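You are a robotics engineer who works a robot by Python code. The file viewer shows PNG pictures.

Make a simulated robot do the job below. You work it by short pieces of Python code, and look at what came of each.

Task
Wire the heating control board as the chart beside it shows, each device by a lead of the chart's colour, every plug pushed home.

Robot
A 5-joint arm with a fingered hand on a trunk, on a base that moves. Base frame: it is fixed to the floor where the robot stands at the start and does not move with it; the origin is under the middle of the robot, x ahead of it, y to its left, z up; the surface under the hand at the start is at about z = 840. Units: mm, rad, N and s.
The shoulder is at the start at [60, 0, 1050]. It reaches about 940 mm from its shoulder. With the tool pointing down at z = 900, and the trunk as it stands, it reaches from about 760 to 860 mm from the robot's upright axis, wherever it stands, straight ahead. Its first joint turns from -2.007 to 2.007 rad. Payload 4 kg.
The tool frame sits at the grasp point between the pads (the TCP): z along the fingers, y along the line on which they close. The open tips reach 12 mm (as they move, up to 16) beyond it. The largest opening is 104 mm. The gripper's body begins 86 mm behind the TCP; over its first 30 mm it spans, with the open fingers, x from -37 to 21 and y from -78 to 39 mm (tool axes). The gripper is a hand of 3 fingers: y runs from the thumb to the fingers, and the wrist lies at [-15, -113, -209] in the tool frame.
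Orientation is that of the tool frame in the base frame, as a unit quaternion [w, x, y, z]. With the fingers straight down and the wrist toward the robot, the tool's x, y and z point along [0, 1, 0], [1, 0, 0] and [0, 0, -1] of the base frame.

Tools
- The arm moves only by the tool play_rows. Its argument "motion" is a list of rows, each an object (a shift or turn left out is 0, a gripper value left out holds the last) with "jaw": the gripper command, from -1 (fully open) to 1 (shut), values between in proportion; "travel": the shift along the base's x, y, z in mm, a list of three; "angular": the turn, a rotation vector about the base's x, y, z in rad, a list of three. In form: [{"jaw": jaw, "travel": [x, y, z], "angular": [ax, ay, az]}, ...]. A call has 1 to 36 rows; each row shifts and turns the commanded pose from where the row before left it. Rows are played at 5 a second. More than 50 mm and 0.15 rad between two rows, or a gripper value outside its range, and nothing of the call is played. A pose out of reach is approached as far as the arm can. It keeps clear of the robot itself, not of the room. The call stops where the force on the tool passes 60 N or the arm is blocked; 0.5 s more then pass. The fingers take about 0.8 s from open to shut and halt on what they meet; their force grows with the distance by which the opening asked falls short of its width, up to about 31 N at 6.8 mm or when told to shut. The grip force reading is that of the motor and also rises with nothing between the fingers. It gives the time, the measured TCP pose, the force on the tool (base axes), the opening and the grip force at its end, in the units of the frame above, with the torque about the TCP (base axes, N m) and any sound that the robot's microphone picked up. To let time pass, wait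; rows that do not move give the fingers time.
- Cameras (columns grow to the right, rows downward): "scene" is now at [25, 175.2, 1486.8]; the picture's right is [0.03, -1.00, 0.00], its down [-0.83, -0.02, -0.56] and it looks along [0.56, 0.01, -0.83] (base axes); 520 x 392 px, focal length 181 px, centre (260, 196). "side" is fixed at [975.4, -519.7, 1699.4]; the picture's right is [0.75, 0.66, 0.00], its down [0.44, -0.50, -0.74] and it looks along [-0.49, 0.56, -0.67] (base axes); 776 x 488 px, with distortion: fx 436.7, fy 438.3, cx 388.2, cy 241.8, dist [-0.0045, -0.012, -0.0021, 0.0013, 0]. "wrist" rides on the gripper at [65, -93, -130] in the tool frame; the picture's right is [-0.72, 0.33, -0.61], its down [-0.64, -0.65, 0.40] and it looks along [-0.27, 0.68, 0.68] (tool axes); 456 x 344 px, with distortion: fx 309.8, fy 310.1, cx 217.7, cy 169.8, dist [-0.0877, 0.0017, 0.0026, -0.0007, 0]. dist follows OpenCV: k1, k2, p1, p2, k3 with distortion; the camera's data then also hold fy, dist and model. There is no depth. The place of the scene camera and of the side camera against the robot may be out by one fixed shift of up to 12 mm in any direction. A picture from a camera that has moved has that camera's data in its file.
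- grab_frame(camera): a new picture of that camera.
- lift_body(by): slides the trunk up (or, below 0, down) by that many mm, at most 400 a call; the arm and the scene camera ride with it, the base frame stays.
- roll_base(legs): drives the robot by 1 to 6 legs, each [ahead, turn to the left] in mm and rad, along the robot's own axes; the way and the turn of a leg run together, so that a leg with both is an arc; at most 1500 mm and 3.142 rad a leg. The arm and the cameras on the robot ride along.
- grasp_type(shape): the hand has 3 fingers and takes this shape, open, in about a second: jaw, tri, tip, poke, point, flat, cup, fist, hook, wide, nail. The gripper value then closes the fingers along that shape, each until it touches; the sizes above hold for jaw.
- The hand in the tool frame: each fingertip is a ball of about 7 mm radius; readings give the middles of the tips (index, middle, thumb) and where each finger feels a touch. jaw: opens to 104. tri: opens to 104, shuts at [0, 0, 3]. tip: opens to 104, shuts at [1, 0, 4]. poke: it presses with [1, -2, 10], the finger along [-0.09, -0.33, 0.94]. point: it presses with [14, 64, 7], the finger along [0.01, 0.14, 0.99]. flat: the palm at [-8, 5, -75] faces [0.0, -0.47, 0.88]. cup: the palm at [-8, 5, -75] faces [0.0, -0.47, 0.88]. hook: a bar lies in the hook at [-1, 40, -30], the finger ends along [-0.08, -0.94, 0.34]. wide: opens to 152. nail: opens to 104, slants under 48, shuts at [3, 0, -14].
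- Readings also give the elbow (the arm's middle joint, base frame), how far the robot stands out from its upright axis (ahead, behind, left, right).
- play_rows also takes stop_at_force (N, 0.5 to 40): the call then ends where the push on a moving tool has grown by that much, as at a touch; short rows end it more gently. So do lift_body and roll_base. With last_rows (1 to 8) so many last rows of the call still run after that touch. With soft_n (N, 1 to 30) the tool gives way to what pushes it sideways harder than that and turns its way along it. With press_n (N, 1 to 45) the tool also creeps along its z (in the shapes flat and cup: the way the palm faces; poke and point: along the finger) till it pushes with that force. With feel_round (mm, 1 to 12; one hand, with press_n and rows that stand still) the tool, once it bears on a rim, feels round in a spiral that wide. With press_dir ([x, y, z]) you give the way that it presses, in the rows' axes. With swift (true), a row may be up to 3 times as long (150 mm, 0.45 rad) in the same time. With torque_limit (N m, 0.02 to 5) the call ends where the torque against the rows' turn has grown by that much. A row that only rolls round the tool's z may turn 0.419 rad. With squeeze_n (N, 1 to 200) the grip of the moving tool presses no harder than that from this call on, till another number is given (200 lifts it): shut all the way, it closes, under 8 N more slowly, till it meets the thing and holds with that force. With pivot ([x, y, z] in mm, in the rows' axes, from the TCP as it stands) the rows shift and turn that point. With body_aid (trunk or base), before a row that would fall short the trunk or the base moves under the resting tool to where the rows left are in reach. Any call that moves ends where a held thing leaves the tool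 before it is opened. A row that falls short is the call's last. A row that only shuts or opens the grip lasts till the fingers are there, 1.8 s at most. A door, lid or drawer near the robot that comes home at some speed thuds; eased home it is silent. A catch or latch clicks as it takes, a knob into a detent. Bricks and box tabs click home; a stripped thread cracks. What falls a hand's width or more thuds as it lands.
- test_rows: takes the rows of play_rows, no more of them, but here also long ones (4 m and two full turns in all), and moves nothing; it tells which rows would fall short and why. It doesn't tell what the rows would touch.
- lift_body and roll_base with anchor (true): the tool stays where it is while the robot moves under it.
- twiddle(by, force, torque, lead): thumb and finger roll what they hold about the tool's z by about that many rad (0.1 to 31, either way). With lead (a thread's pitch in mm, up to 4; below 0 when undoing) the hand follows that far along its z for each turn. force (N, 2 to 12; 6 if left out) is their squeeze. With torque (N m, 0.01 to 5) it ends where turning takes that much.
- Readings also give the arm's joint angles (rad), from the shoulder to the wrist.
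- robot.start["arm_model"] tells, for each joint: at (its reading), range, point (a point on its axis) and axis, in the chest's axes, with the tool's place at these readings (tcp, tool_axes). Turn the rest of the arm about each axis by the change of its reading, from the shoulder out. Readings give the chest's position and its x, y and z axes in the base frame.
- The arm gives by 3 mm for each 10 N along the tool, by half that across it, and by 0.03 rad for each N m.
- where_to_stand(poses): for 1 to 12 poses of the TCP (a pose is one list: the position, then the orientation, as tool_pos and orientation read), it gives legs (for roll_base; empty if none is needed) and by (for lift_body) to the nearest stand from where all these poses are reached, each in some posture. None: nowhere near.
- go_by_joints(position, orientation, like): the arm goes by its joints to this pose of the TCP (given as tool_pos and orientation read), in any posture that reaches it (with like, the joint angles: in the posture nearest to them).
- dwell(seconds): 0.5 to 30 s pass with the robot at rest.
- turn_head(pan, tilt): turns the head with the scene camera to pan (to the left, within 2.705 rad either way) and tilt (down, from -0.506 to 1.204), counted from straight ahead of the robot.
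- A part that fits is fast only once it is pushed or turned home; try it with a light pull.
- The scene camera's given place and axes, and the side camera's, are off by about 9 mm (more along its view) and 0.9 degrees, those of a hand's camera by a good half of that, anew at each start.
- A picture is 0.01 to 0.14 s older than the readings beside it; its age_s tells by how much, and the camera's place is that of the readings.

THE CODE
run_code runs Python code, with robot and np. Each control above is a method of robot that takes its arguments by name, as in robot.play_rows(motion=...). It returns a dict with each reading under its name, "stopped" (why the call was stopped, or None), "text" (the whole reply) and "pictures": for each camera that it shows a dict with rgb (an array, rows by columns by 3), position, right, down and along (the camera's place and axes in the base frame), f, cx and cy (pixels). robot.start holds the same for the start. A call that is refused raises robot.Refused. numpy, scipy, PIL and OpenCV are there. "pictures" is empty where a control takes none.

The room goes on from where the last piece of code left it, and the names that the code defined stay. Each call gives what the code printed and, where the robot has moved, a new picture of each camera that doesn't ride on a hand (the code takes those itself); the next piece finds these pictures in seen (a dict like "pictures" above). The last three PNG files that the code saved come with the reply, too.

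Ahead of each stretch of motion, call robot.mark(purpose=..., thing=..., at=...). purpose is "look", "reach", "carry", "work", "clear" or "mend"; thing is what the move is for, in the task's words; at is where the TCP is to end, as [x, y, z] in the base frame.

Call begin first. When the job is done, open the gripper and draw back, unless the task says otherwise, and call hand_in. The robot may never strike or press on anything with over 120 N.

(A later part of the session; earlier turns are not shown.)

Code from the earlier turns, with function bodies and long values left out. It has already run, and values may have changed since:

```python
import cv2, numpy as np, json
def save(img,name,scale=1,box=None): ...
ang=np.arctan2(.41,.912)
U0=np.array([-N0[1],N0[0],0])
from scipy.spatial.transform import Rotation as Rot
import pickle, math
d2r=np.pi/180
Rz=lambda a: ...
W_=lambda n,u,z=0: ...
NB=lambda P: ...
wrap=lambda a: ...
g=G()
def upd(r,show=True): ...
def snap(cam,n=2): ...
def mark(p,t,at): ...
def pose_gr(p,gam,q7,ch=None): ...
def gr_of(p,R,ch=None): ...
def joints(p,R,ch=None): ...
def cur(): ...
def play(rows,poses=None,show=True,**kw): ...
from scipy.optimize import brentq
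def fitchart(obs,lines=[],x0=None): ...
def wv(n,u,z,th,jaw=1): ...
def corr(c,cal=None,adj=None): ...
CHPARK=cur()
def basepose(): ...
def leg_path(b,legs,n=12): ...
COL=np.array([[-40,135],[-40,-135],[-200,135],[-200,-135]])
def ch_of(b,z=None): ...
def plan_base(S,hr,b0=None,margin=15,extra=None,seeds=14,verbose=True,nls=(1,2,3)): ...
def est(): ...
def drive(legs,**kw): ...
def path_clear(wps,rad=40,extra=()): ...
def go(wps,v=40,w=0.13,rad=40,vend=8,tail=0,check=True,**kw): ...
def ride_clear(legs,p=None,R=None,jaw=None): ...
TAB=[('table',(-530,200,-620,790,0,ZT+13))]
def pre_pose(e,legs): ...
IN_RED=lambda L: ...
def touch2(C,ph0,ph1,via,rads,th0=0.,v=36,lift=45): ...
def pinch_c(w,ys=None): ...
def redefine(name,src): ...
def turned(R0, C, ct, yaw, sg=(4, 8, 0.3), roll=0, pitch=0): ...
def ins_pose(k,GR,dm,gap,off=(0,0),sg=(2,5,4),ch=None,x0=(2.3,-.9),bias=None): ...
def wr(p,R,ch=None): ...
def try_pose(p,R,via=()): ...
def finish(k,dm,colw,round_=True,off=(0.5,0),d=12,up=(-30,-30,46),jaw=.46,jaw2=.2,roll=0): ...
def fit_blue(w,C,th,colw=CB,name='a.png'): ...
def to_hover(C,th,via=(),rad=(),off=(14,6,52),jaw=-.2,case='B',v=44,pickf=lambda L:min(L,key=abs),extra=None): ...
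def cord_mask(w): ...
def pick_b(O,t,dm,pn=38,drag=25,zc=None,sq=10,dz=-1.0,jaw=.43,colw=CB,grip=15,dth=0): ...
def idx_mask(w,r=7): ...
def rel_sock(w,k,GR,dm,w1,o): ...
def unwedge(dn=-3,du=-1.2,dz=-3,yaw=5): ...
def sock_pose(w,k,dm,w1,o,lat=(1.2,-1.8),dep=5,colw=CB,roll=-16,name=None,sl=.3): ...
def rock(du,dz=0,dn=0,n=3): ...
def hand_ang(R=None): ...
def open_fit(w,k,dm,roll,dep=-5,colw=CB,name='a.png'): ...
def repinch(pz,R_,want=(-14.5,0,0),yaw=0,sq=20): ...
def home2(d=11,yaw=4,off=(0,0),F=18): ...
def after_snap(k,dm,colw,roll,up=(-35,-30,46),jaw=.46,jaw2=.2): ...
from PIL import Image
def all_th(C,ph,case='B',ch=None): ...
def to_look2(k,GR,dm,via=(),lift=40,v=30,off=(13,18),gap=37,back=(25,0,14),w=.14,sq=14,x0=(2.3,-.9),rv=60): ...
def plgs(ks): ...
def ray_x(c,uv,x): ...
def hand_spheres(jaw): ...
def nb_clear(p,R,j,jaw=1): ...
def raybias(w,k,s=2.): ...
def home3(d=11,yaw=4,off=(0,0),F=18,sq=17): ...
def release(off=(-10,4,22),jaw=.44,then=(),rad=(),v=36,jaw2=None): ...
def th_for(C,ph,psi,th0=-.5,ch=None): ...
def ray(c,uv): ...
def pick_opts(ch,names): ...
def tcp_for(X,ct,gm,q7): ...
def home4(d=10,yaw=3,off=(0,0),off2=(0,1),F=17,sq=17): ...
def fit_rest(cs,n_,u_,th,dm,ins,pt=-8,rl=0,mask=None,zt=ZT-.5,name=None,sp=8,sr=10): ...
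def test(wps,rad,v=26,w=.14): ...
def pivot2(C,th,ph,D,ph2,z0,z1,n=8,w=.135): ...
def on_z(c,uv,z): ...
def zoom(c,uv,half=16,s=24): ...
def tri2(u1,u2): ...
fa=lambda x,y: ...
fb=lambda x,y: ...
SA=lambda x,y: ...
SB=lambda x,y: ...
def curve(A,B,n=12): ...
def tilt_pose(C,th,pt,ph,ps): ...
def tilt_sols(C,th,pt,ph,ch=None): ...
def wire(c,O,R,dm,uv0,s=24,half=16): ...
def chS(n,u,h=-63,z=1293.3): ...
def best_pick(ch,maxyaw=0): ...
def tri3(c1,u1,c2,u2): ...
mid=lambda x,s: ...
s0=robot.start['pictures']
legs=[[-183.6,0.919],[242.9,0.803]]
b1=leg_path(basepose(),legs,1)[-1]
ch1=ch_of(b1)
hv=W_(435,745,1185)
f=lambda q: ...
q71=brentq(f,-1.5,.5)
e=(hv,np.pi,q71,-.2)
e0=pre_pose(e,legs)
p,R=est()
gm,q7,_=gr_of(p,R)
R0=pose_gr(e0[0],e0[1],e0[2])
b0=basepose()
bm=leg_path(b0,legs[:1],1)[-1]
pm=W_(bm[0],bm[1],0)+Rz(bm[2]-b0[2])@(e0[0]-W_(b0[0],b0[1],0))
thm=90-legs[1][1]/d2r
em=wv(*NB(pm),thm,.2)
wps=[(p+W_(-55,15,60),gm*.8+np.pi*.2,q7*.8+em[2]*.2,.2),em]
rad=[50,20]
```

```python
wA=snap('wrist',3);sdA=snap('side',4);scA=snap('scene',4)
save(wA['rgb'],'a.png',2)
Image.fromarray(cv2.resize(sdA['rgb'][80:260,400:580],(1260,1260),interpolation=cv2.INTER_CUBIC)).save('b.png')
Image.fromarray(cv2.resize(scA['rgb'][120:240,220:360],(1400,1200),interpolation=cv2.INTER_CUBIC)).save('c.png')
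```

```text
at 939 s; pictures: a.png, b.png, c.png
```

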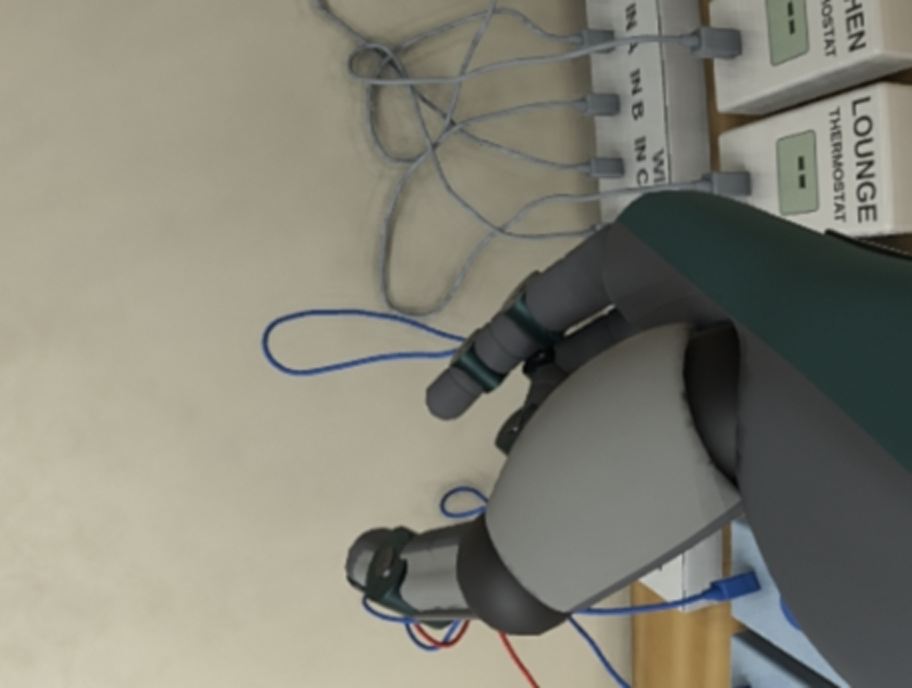

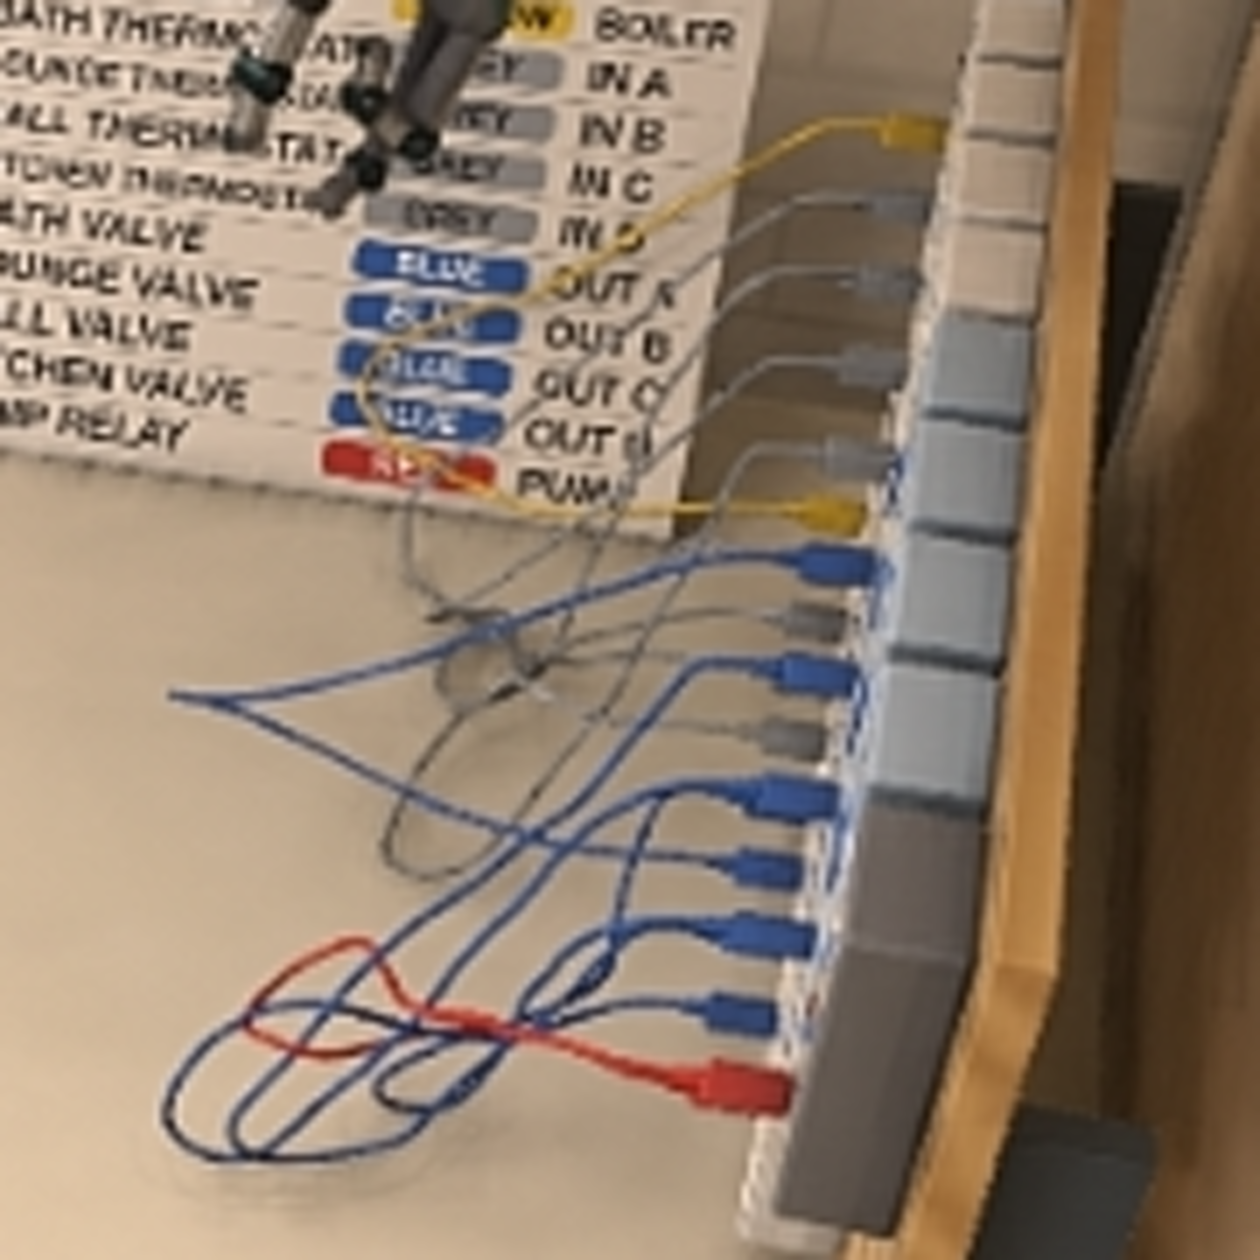

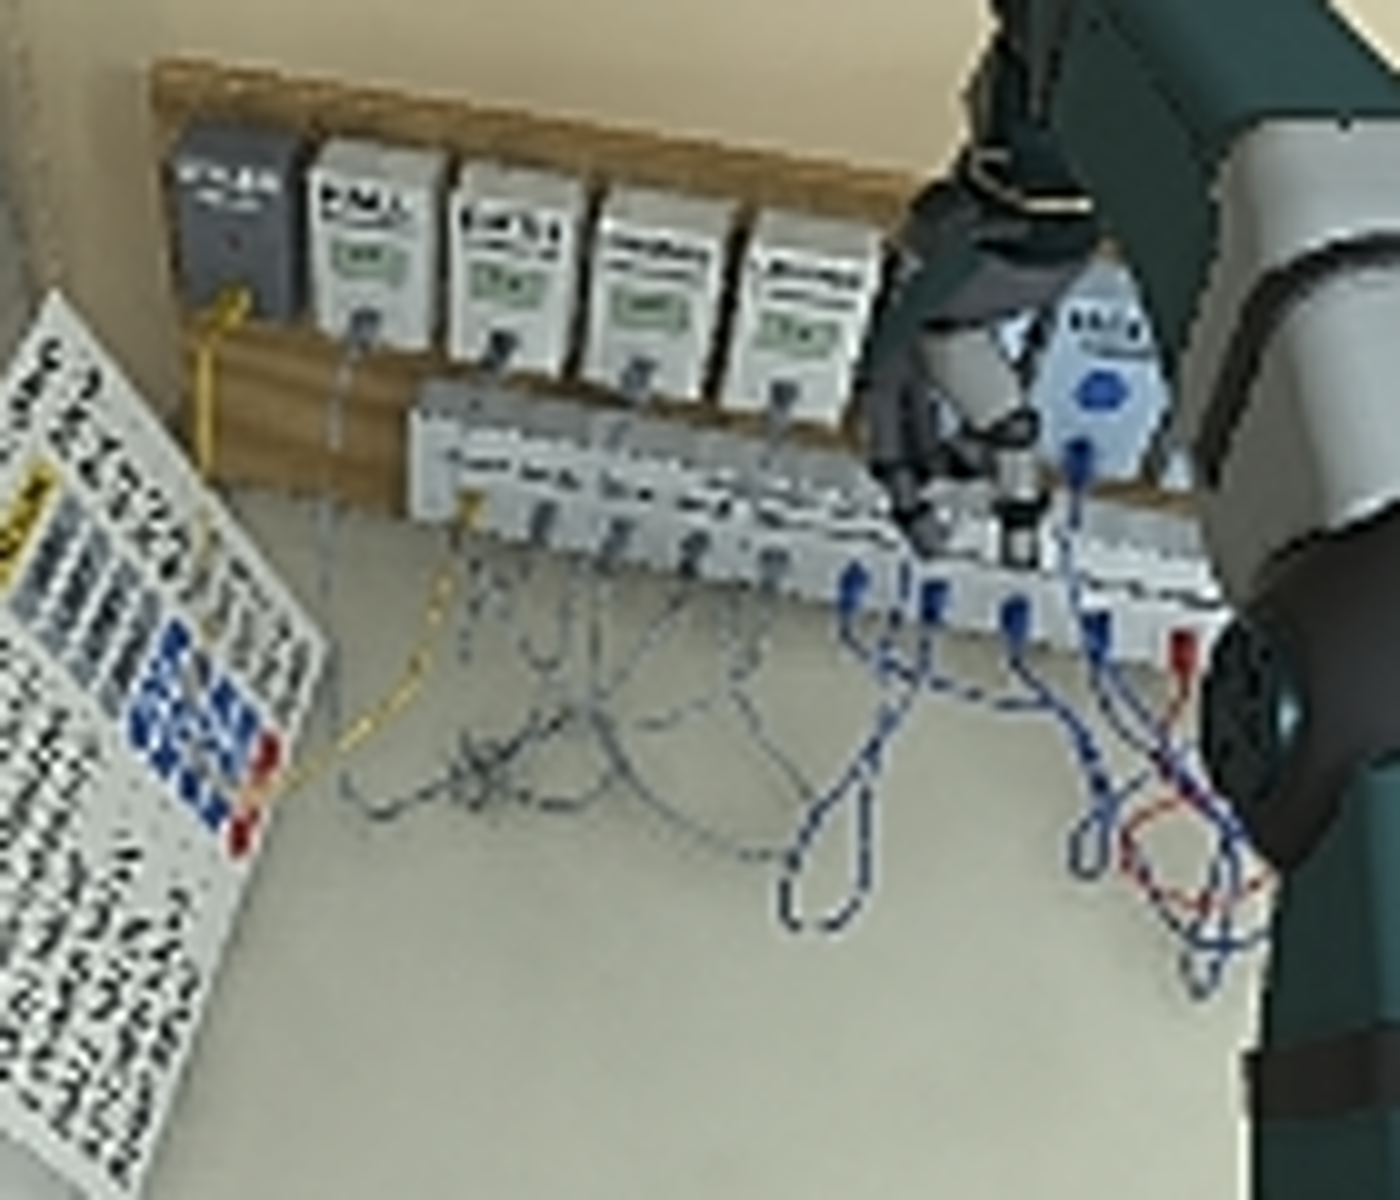

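```python
S_=lambda x,y:(400+x/7-.5,80+y/7-.5);C_=lambda x,y:(220+x/10-.5,120+y/10-.5);W2=lambda x,y:(x/2-.25,y/2-.25)
print('blue tip',tri3(wA,W2(265,345),sdA,S_(168,693)),tri3(scA,C_(820,930),sdA,S_(168,693)))
print('blue sides',tri3(wA,W2(330,312),sdA,S_(270,695)),tri3(wA,W2(305,373),sdA,S_(235,710)))
print('grey right loop',tri3(wA,W2(410,314),sdA,S_(420,878)),'grey knot',tri3(wA,W2(350,65),sdA,S_(430,618)))
print('yellow',tri3(scA,C_(235,790),sdA,S_(368,385)),'grey left',tri3(scA,C_(365,812),sdA,S_(405,540)))
c0=s0['side'];c0=dict(c0,cam='side');c0.update({k_:sdA[k_] for k_ in sdA if k_ not in c0})
S0=lambda x,y:(390+x/4.5-.5,40+y/4.5-.5)
for nm,uv in (('gusset R rear foot',(512,728)),('gusset R front foot',(300,692)),('gusset L rear foot',(548,547)),('plate R rear',(511,801)),('plate L rear',(572,505))): print(nm,on_z(corr(c0),S0(*uv),843))
cc=corr(c0);d=ray(cc,S0(483,490));print([NB(cc['position']+d*((u_-cc['position']@U0)/(d@U0))).round() for u_ in (330,350)])
```

```text
blue tip (array([454. , 262.6, 923.1]), np.float64(0.9)) (array([455.1, 263.5, 922.9]), np.float64(0.4))
blue sides (array([499.4, 279.7, 919.9]), np.float64(1.1)) (array([477.4, 241.9, 932.4]), np.float64(11.8))
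grey right loop (array([574.9, 268. , 841.6]), np.float64(2.6)) grey knot (array([542.3, 470.7, 850.2]), np.float64(3.9))
yellow (array([480.3, 603.5, 898.5]), np.float64(5.2)) grey left (array([518.5, 536. , 851.4]), np.float64(3.8))
gusset R rear foot [710.3 328.3 843. ]
gusset R front foot [555.9 327.1 843. ]
gusset L rear foot [713.5 583.  843. ]
plate R rear [718.2 243.8 843. ]
plate L rear [726.9 655.5 843. ]
[array([ 658.,  330., 1027.]), array([ 658.,  350., 1016.])]
at 939 s; pictures: none, as the robot has not moved
```

```python
r=upd(robot.grasp_type(shape='jaw'));g.jaw=-1
drive(legs[1:])
r=upd(robot.turn_head(pan=0.05,tilt=0.95))
w=snap('wrist',2);save(w['rgb'],'a.png',2)
```

```text
t 940.4 stop: None | tcp nuz [ 491.4  246.8 1185. ] F nuz [ 0.3 -0.7 -0.6] w 100.9 gf 0.0 | base [-177.9  135.4 1293.2] -10.8 q [-0.398  0.997  0.754  1.396 -0.555]
t 943.3 stop: None | tcp nuz [ 446.2  737.1 1183.8] F nuz [ 0.4 -0.8 -0.4] w 99.1 gf 0.1 | base [  53.6  183.4 1293.1] 34.4 q [-0.398  0.997  0.756  1.395 -0.555]
t 944.5 stop: None | tcp nuz [ 446.   737.4 1183.7] F nuz [0.4 0.5 1. ] w 99.1 gf 0.0 | base [  53.8  183.6 1293.1] 34.5 q [-0.398  0.997  0.756  1.395 -0.555]
at 945 s; pictures: scene, side, a.png
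```

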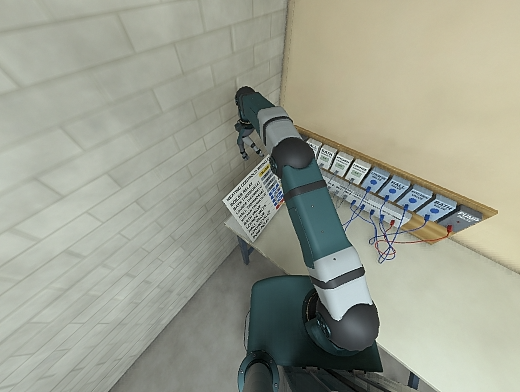

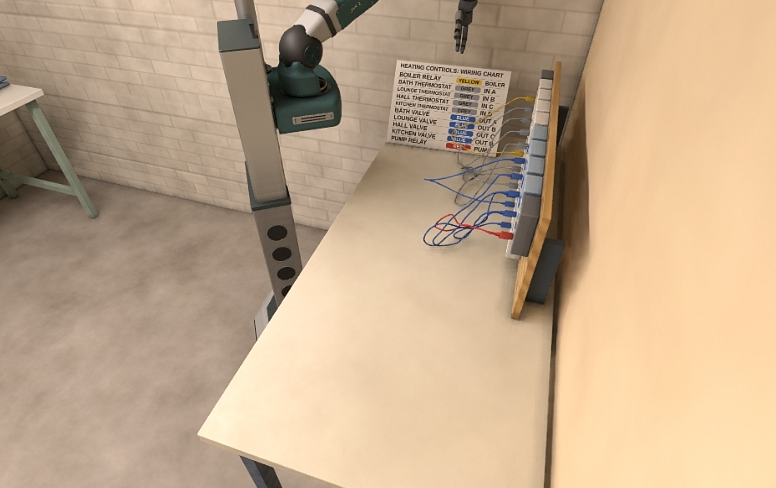

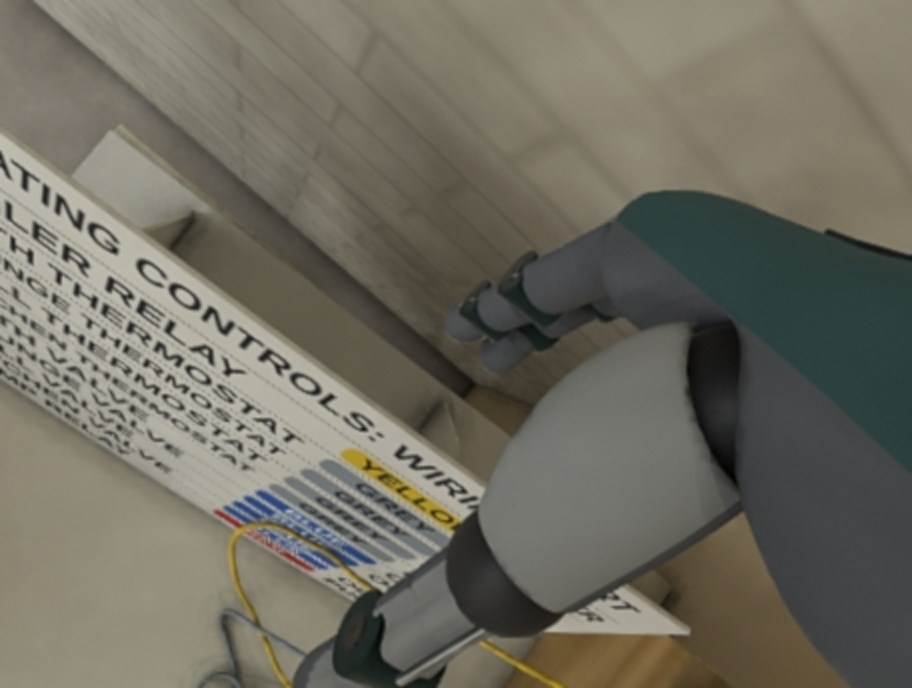

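```python
sd=snap('side',4)
ims=[];org={}
for nm,uv in (('TL',(396,60)),('TR',(511,71)),('BL',(387,142)),('BR',(496,156))):
    im,o_=zoom(sd,uv,half=10,s=20);ims.append(im);org[nm]=o_
print(org);Image.fromarray(np.hstack(ims)).save('a.png')
cw=corr(w)
x0=np.r_[CHPARK[0],0,0,np.pi/2]
xc=fitchart([(cw,'TR',W2(690,630)),(cw,'baseL',W2(121,126)),(corr(sd),'TL',(396,60)),(corr(sd),'TR',(511,71)),(corr(sd),'BL',(387,142)),(corr(sd),'BR',(496,156))],[(cw,'TL','TR',W2(0,128)),(cw,'TL','TR',W2(485,485)),(cw,'BL','BR',W2(0,380)),(cw,'BL','BR',W2(215,522))],x0)
```

```text
{'TL': (386, 50), 'TR': (501, 61), 'BL': (377, 132), 'BR': (486, 146)}
res [ 0.4  1.8 -4.   3.8  0.3 -0.4 -0.3 -0.1 -0.4  0.1 -1.2  0.4  1.6  0.   2.1  3.6]
grasp pt [ 436.589  728.806 1081.975] rot [ 0.211 -0.346 92.387]
TL [ 228.  733. 1103.]
TR [ 647.  745. 1104.]
BL [237. 582. 842.]
BR [652. 598. 843.]
baseR [644. 787. 844.]
baseL [228. 771. 843.]
at 945 s; pictures: a.png
```

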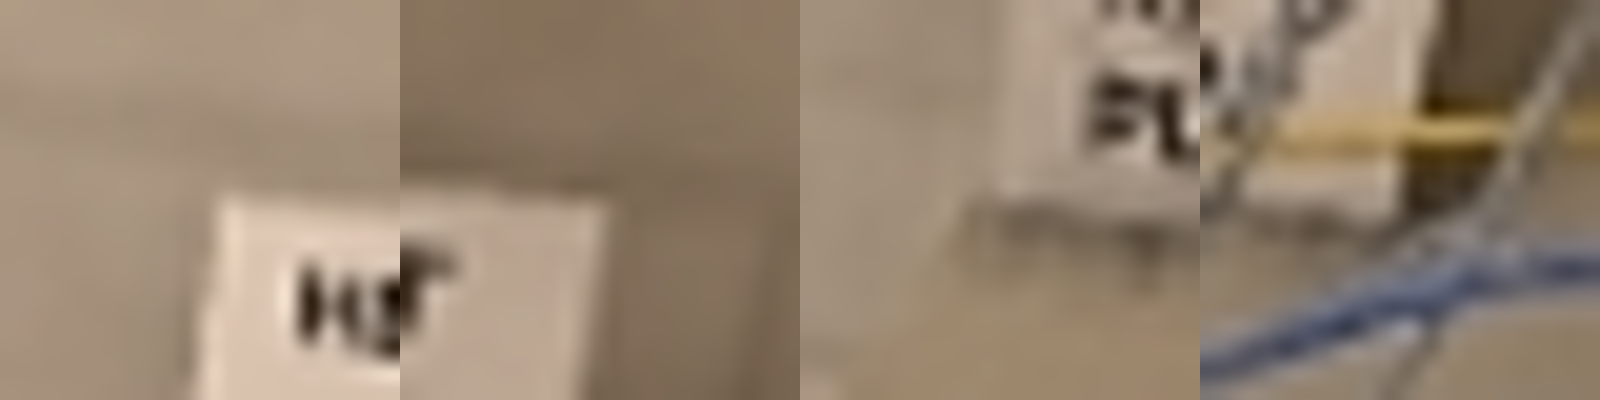

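```python
e=wv(436.6,728.8,1081.5,92,.35);Re=pose_gr(*e[:3]);e0=(e[0]-Re[:,2]*45,e[1],e[2],.3)
g.cmd=None;mark('reach',g.thing,e[0])
print(test([e0,e],[25,10],v=22))
go([e0,e],v=22,rad=[25,10],vend=5,squeeze_n=16)
play([{'jaw':1}],squeeze_n=18)
w=snap('wrist',1);save(w['rgb'],'a.png',2)
```

```text
(6, 'every row is in reach', [[-0.41, 1.05, 0.92, 1.17, -0.6], [-0.4, 1.04, 0.97, 1.13, -0.6]])
t 946.2 stop: None | tcp nuz [ 437.   729.  1080.3] F nuz [ 0.4  0.6 -0.3] w 34.5 gf 0.1 | base [  53.7  183.5 1293.1] 34.4 q [-0.405  1.038  0.972  1.134 -0.604]
   >> joints allow a turn about the tool's z of: [0.0, 0.0]
   err nuz [ 0.4  0.2 -1.2] rot [-0.25  0.15  0.34]
t 947.9 stop: None | tcp nuz [ 436.6  728.7 1080.3] F nuz [-0.1  0.   0.2] w 2.1 gf 17.6 | base [  53.5  183.3 1293.1] 34.5 q [-0.405  1.038  0.974  1.133 -0.604]
   >> mean force: [0.04, -0.11, 0.07] | touch: [[6.3, 0.9, 3.7], [-11.3, 1.4, 4.6], [0.4, -2.3, 1.6]] | joints allow a turn about the tool's z of: [0.0, 0.0]
at 948 s; pictures: scene, side, a.png
```

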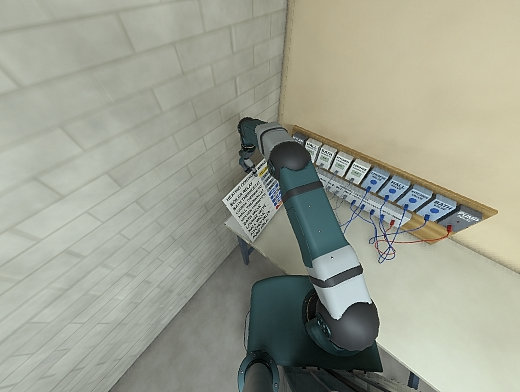

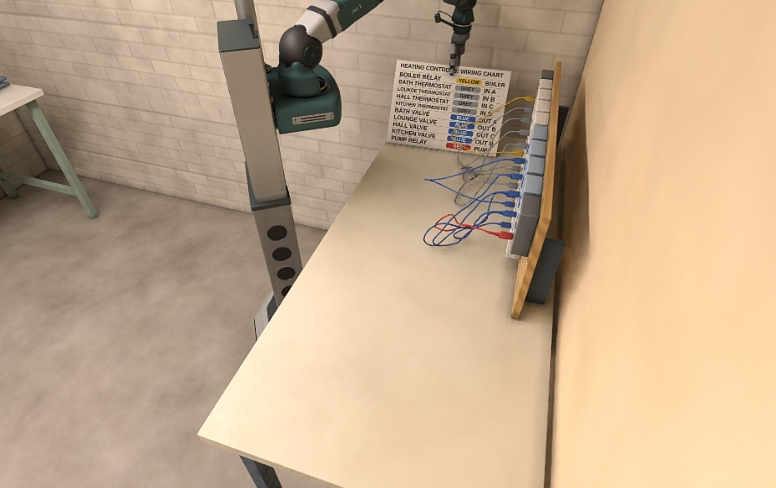

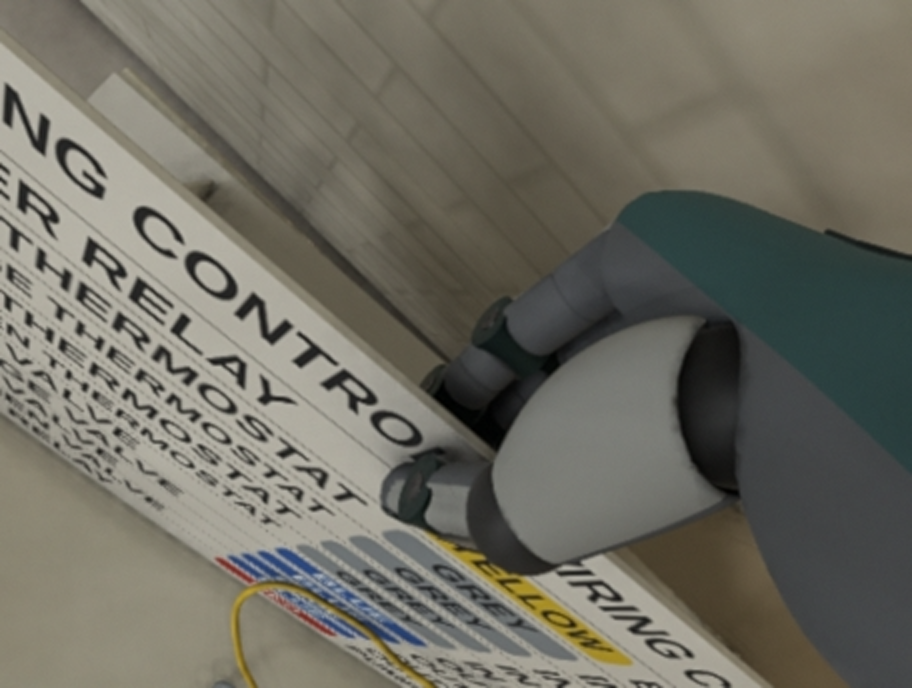

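```python
wps=[wv(430,722,1108,92),wv(370,718,1140,92),wv(295,705,1172,86)];rad=[20,40,10]
print(test(wps,rad,v=16,w=.08))
mark('carry',g.thing,W_(642,483,1080))
go(wps,v=16,w=.08,rad=rad,vend=6)
w=snap('wrist',1);save(w['rgb'],'a.png',2);sd=snap('side',2)
Image.fromarray(cv2.resize(sd['rgb'][0:240,320:560],(1200,1200),interpolation=cv2.INTER_CUBIC)).save('b.png')
```

```text
(12, 'every row is in reach', [[-0.55, 0.69, 1.37, 1.08, -0.38], [-0.59, 0.64, 1.43, 1.08, -0.31]])
t 950.9 stop: None | tcp nuz [ 292.5  703.4 1172.6] F nuz [-0.3 -0.3 -2.2] w 1.6 gf 17.7 | base [  53.6  183.8 1293.1] 34.5 q [-0.592  0.63   1.44   1.068 -0.309]
   >> touch: [[5.7, 0.3, 4.1], [-9.4, 0.8, 3.1], [-0.6, -3.4, 1.8]] | joints allow a turn about the tool's z of: [0.0, 0.0]
   err nuz [-2.5 -1.6  0.6] rot [ 0.15 -0.09 -0.02]
at 951 s; pictures: scene, side, a.png, b.png
```

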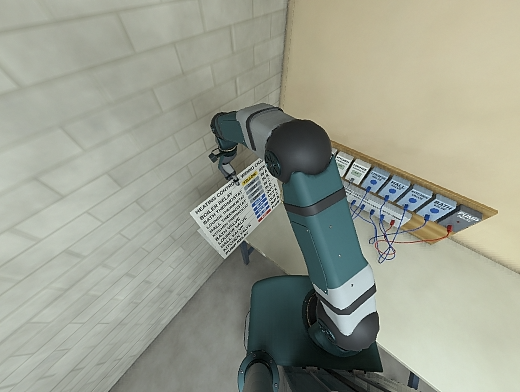

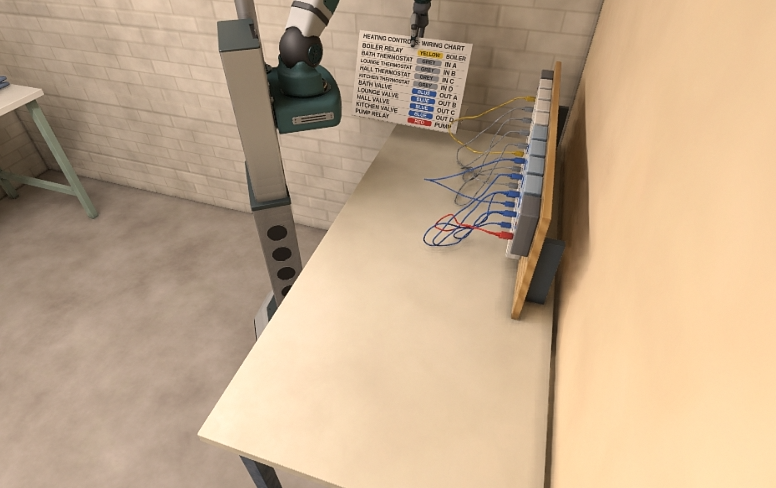

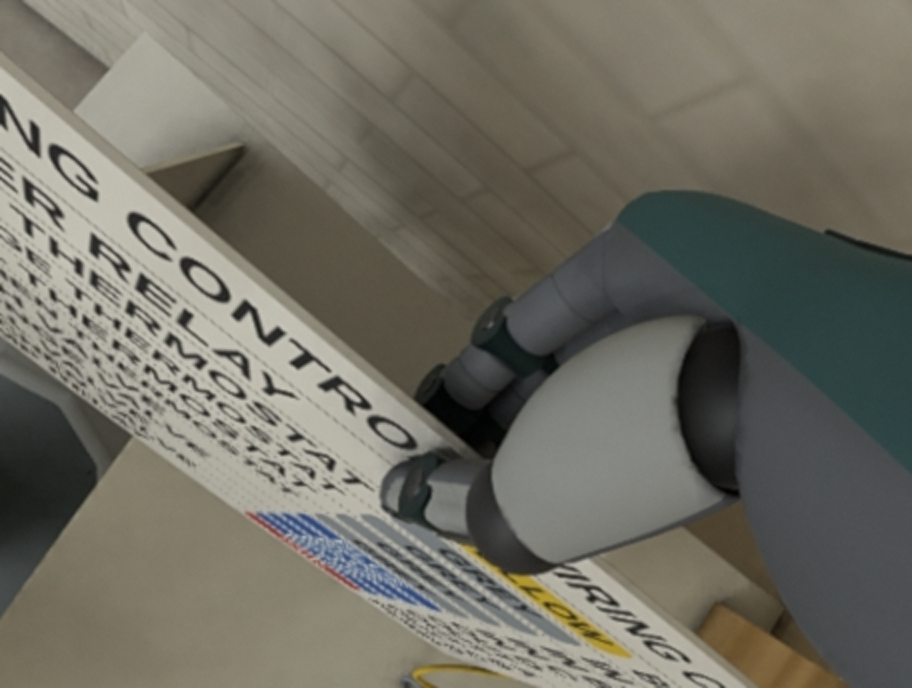

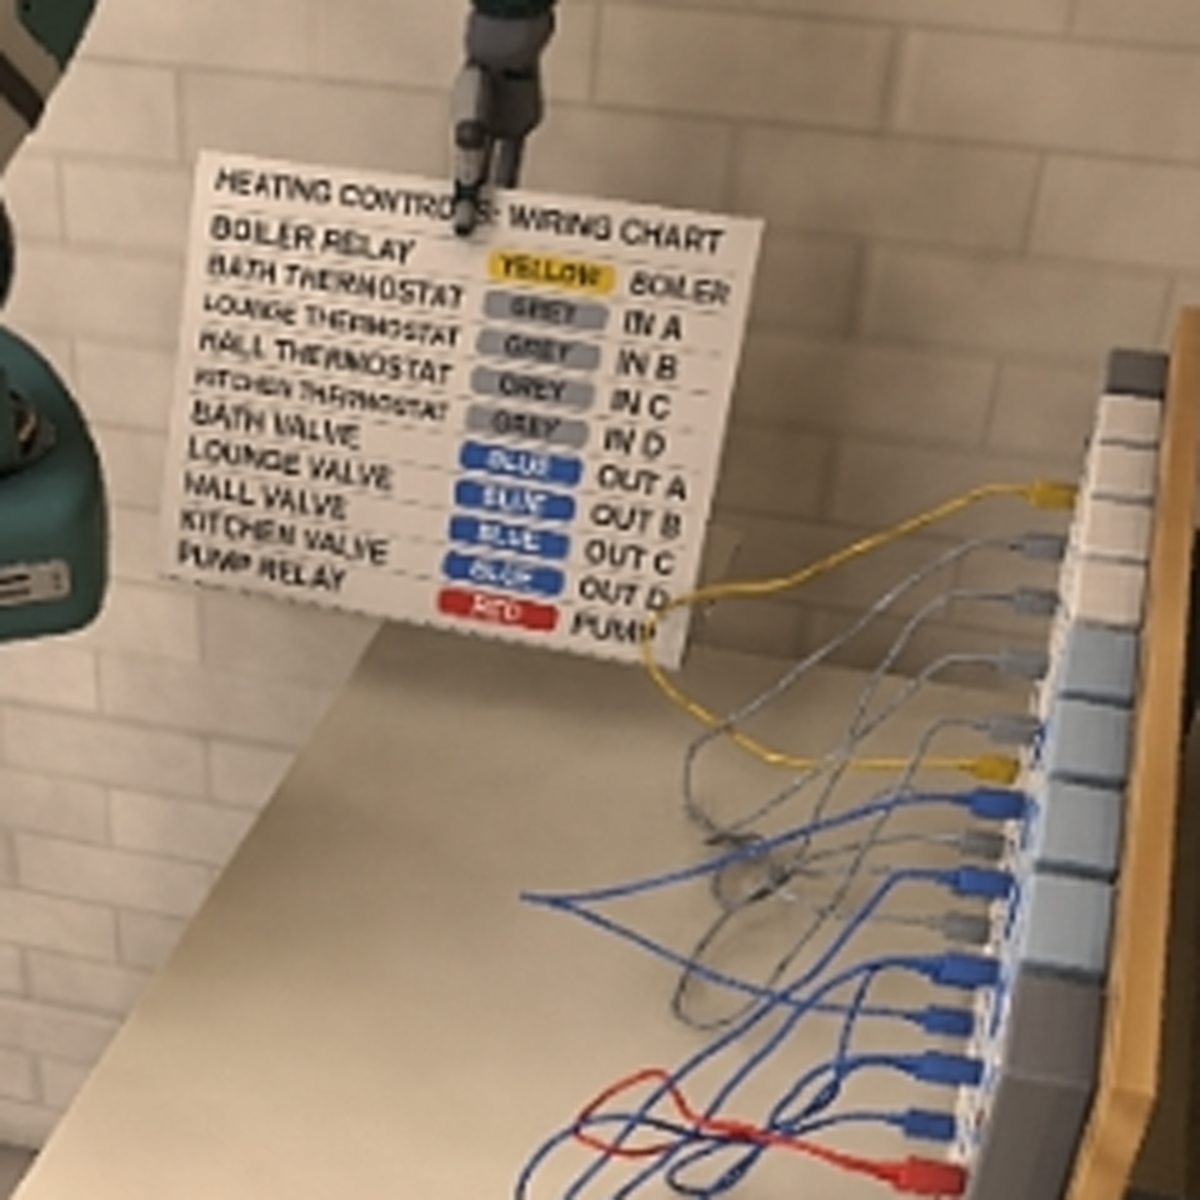

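```python
wps=[wv(232,695,1174,84),wv(226,635,1174,58),wv(270,560,1165,30),wv(325,515,1140,10),wv(358,495,1118,0)];rad=[25,40,40,30,10]
print(test(wps,rad,v=18,w=.085))
go(wps,v=18,w=.085,rad=rad,vend=6)
w=snap('wrist',1);save(w['rgb'],'a.png',2);sd=snap('side',2);sc=snap('scene',2)
Image.fromarray(cv2.resize(sd['rgb'][20:260,320:560],(1200,1200),interpolation=cv2.INTER_CUBIC)).save('b.png')
```

```text
(22, 'every row is in reach', [[-0.33, 0.24, 2.12, 0.78, 0.59], [-0.13, 0.31, 2.15, 0.68, 0.73]])
t 955.9 stop: None | tcp nuz [ 358.1  495.3 1119.8] F nuz [ 0.   0.3 -2.4] w 1.0 gf 17.2 | base [  53.5  183.5 1293.1] 34.5 q [-0.136  0.305  2.15   0.686  0.731]
   >> touch: [[5.7, 2.0, 4.6], [-11.4, 0.1, 3.5], [-0.2, -3.1, 1.2]] | joints allow a turn about the tool's z of: [0.0, 0.0]
   err nuz [0.1 0.3 1.8] rot [ 0.09 -0.2   0.39]
at 956 s; pictures: scene, side, a.png, b.png
```

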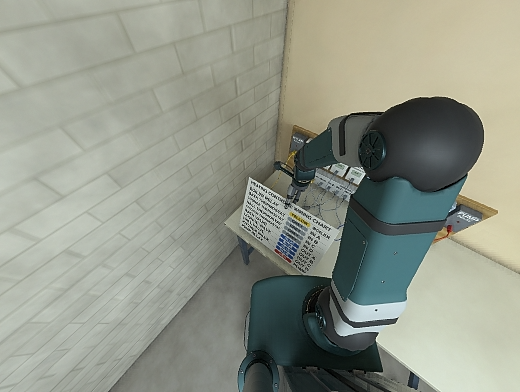

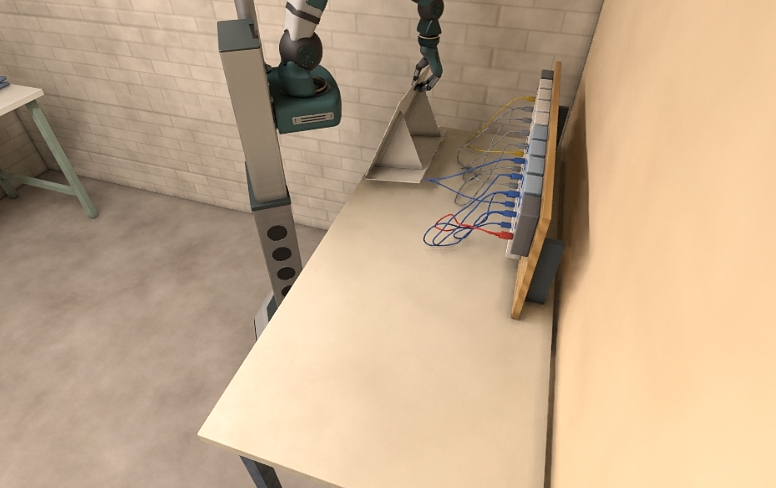

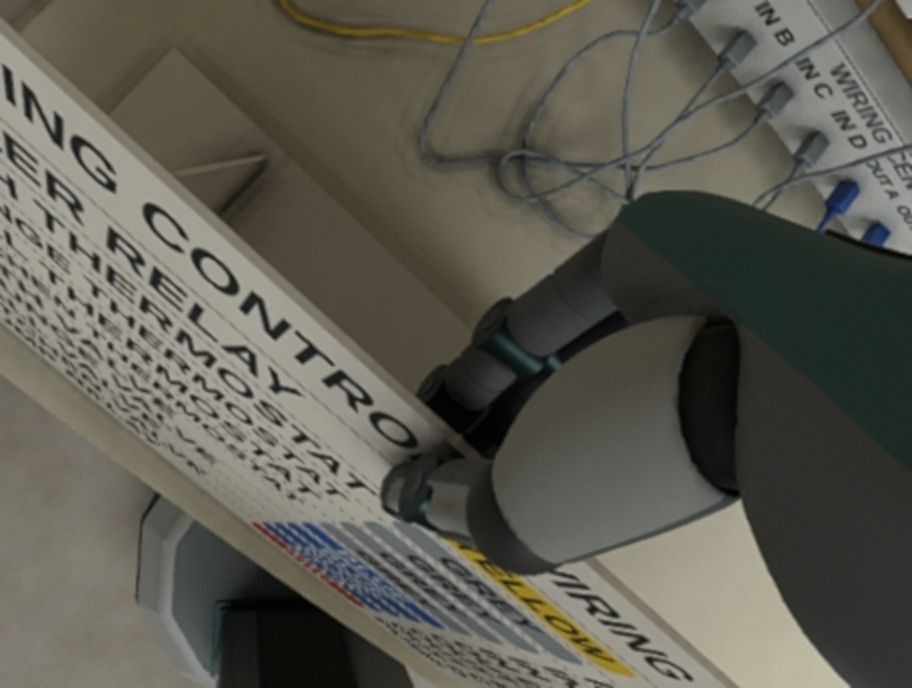

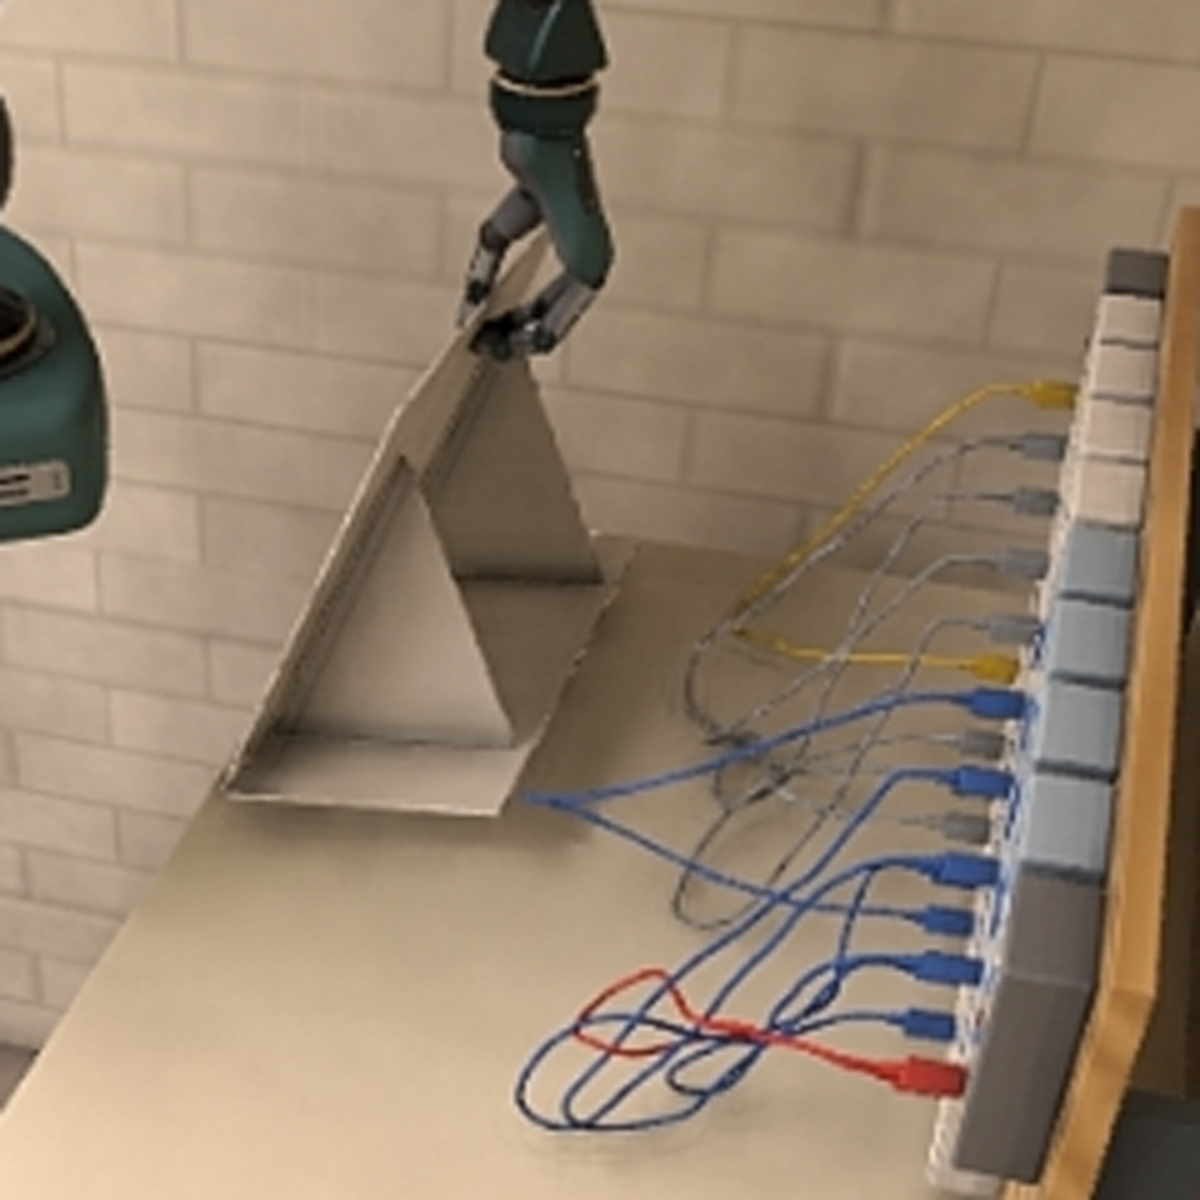

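```python
cw=corr(w);cs=corr(sd);Sx=lambda x,y:(320+x/5-.5,20+y/5-.5)
xc=fitchart([(cw,'baseL',W2(176,48)),(cs,'baseR',Sx(498,815)),(cs,'BR',Sx(225,795)),(cs,'baseL',Sx(640,538))],[(cw,'TL','TR',W2(0,32)),(cw,'TL','TR',W2(720,686)),(cw,'BL','BR',W2(0,325)),(cw,'BL','BR',W2(190,476)),(cw,'baseL','baseR',W2(476,338))],np.r_[cur()[0],0,0,0])
print('yellow',tri3(w,W2(310,22),sd,Sx(738,628)))
```

```text
res [-0.8  0.5 -1.5 -0.3 -1.5  0.3 -1.5 -1.5  0.   0.2  1.2  0.7  0.6]
grasp pt [ 358.441  487.602 1124.269] rot [-1.19  -8.057 -1.339]
TL [ 373.  696. 1143.]
TR [ 358.  277. 1151.]
BL [258. 691. 864.]
BR [247. 276. 872.]
baseR [435. 272. 899.]
baseL [446. 688. 891.]
yellow (array([536.7, 655.4, 837.6]), np.float64(3.4))
at 956 s; pictures: none, as the robot has not moved
```

```python
wps=[wv(370,497,1100,1),wv(412,498,1080.3,1),wv(530,498,1080,1)];rad=[15,12,10]
print(test(wps,rad,v=10,w=.06))
go(wps,v=10,w=.06,rad=rad,vend=6,tail=2)
def look_chart():
    global w,sd
    w=snap('wrist',1);save(w['rgb'],'a.png',2);sd=snap('side',2)
    Image.fromarray(cv2.resize(sd['rgb'][50:250,380:580],(1200,1200),interpolation=cv2.INTER_CUBIC)).save('b.png')
look_chart()
```

```text
(19, 'every row is in reach', [[0.04, 0.62, 1.76, 0.76, 0.55], [0.08, 0.7, 1.61, 0.83, 0.5]])
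t 960.2 stop: None | tcp nuz [ 529.7  498.2 1080.8] F nuz [-0.5 -0.4  0.4] w 2.1 gf 18.0 | base [  53.2  183.3 1293.1] 34.5 q [0.08  0.702 1.613 0.833 0.504]
   >> mean force: [-0.3, -0.73, -0.32] | touch: [[5.9, 1.8, 1.6], [-11.2, 1.9, 3.0], [-0.3, -1.0, 3.2]] | joints allow a turn about the tool's z of: [0.0, 0.0]
   err nuz [-0.3  0.2  0.8] rot [-0.04  0.19 -0.19]
at 960 s; pictures: scene, side, a.png, b.png
```

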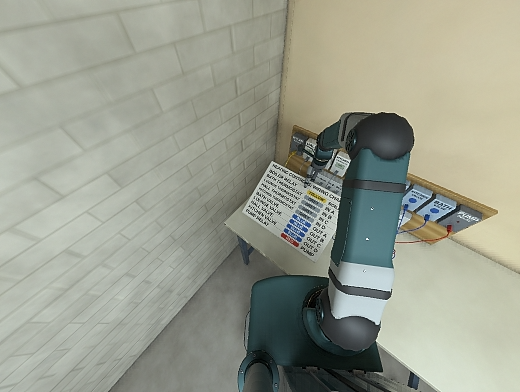

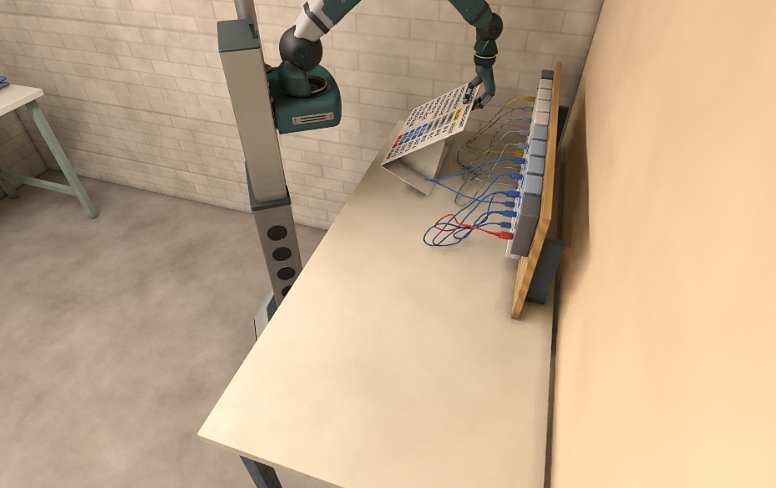

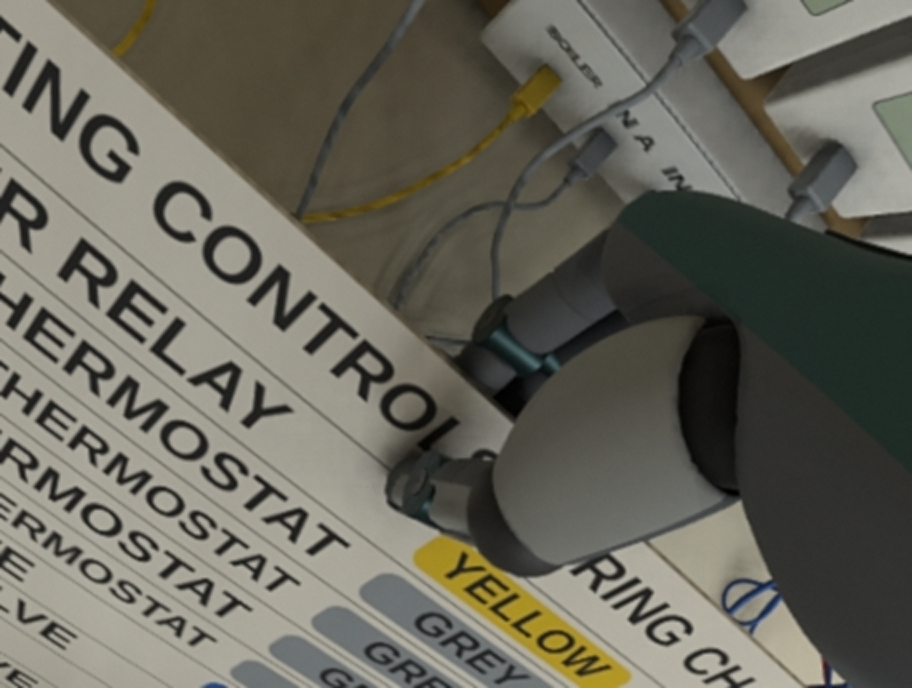

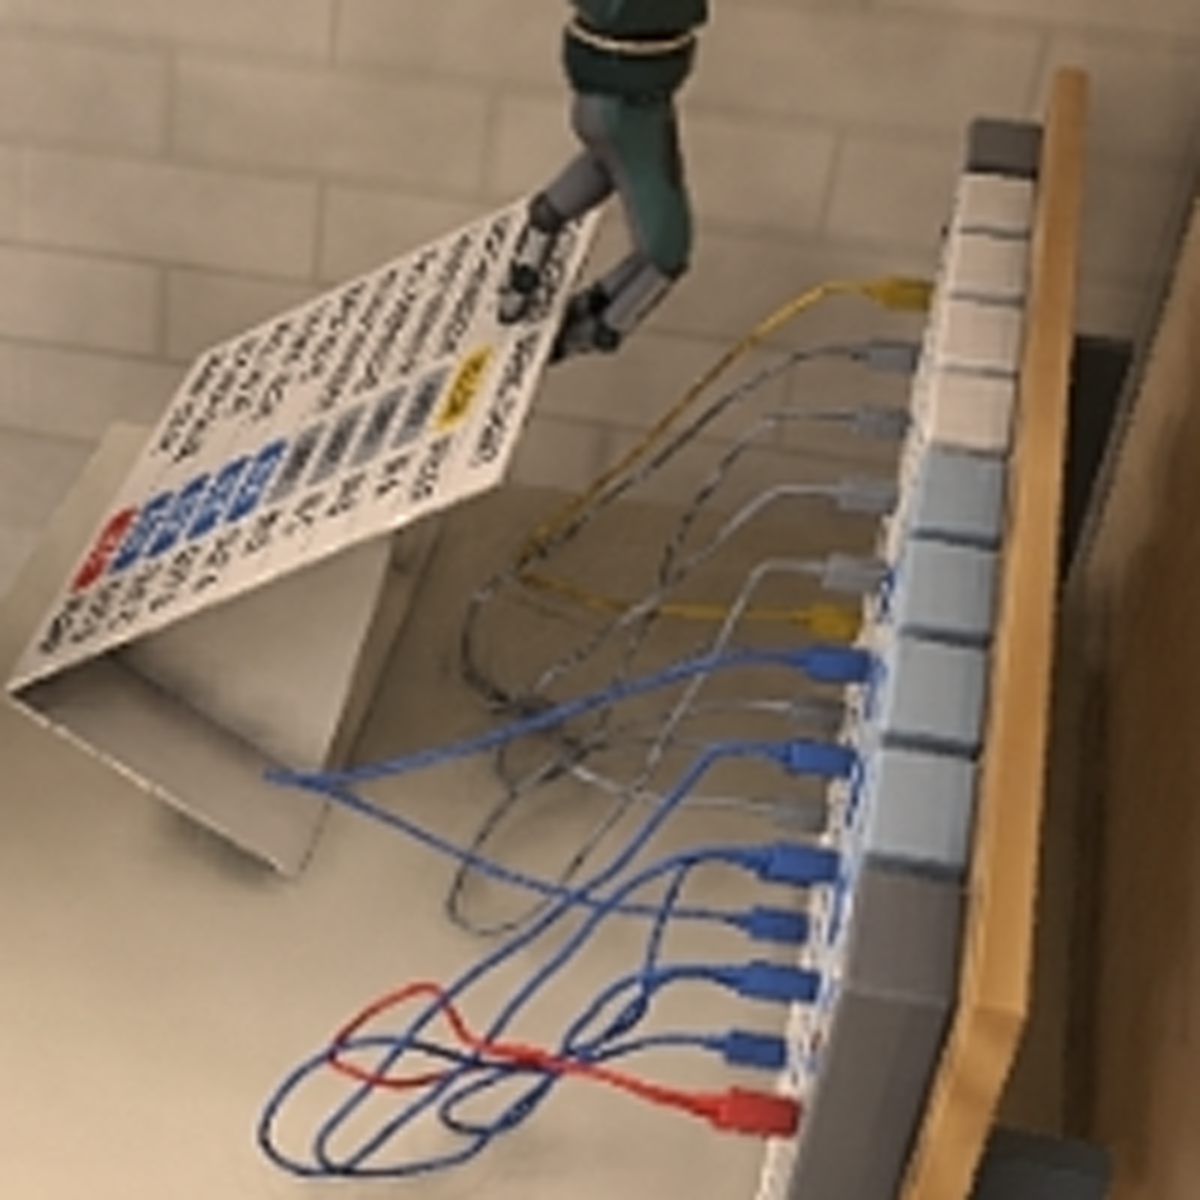

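```python
cs=corr(sd);Sx=lambda x,y:(380+x/6-.5,50+y/6-.5)
print('baseR',on_z(cs,Sx(290,878),842))
xc=fitchart([(cs,'baseR',Sx(290,878)),(cs,'BR',Sx(8,690)),(cs,'TR',Sx(498,484)),(cs,'BL',Sx(197,356))],[(corr(w),'TL','TR',W2(60,0)),(corr(w),'TL','TR',W2(790,680))],np.r_[cur()[0],Rot.from_rotvec(U0*.4).as_rotvec()])
```

```text
baseR [468.7 287.  842. ]
res [ 0.6 -1.  -0.6 -0.1 -0.5  0.6 -0.   0.4 -0.   0.2]
grasp pt [ 534.607  512.518 1068.685] rot [ 0.438 27.425 -0.024]
TL [ 556.  721. 1083.]
TR [ 551.  301. 1083.]
BL [301. 720. 923.]
BR [299. 305. 920.]
baseR [467. 305. 833.]
baseL [469. 721. 836.]
at 960 s; pictures: none, as the robot has not moved
```

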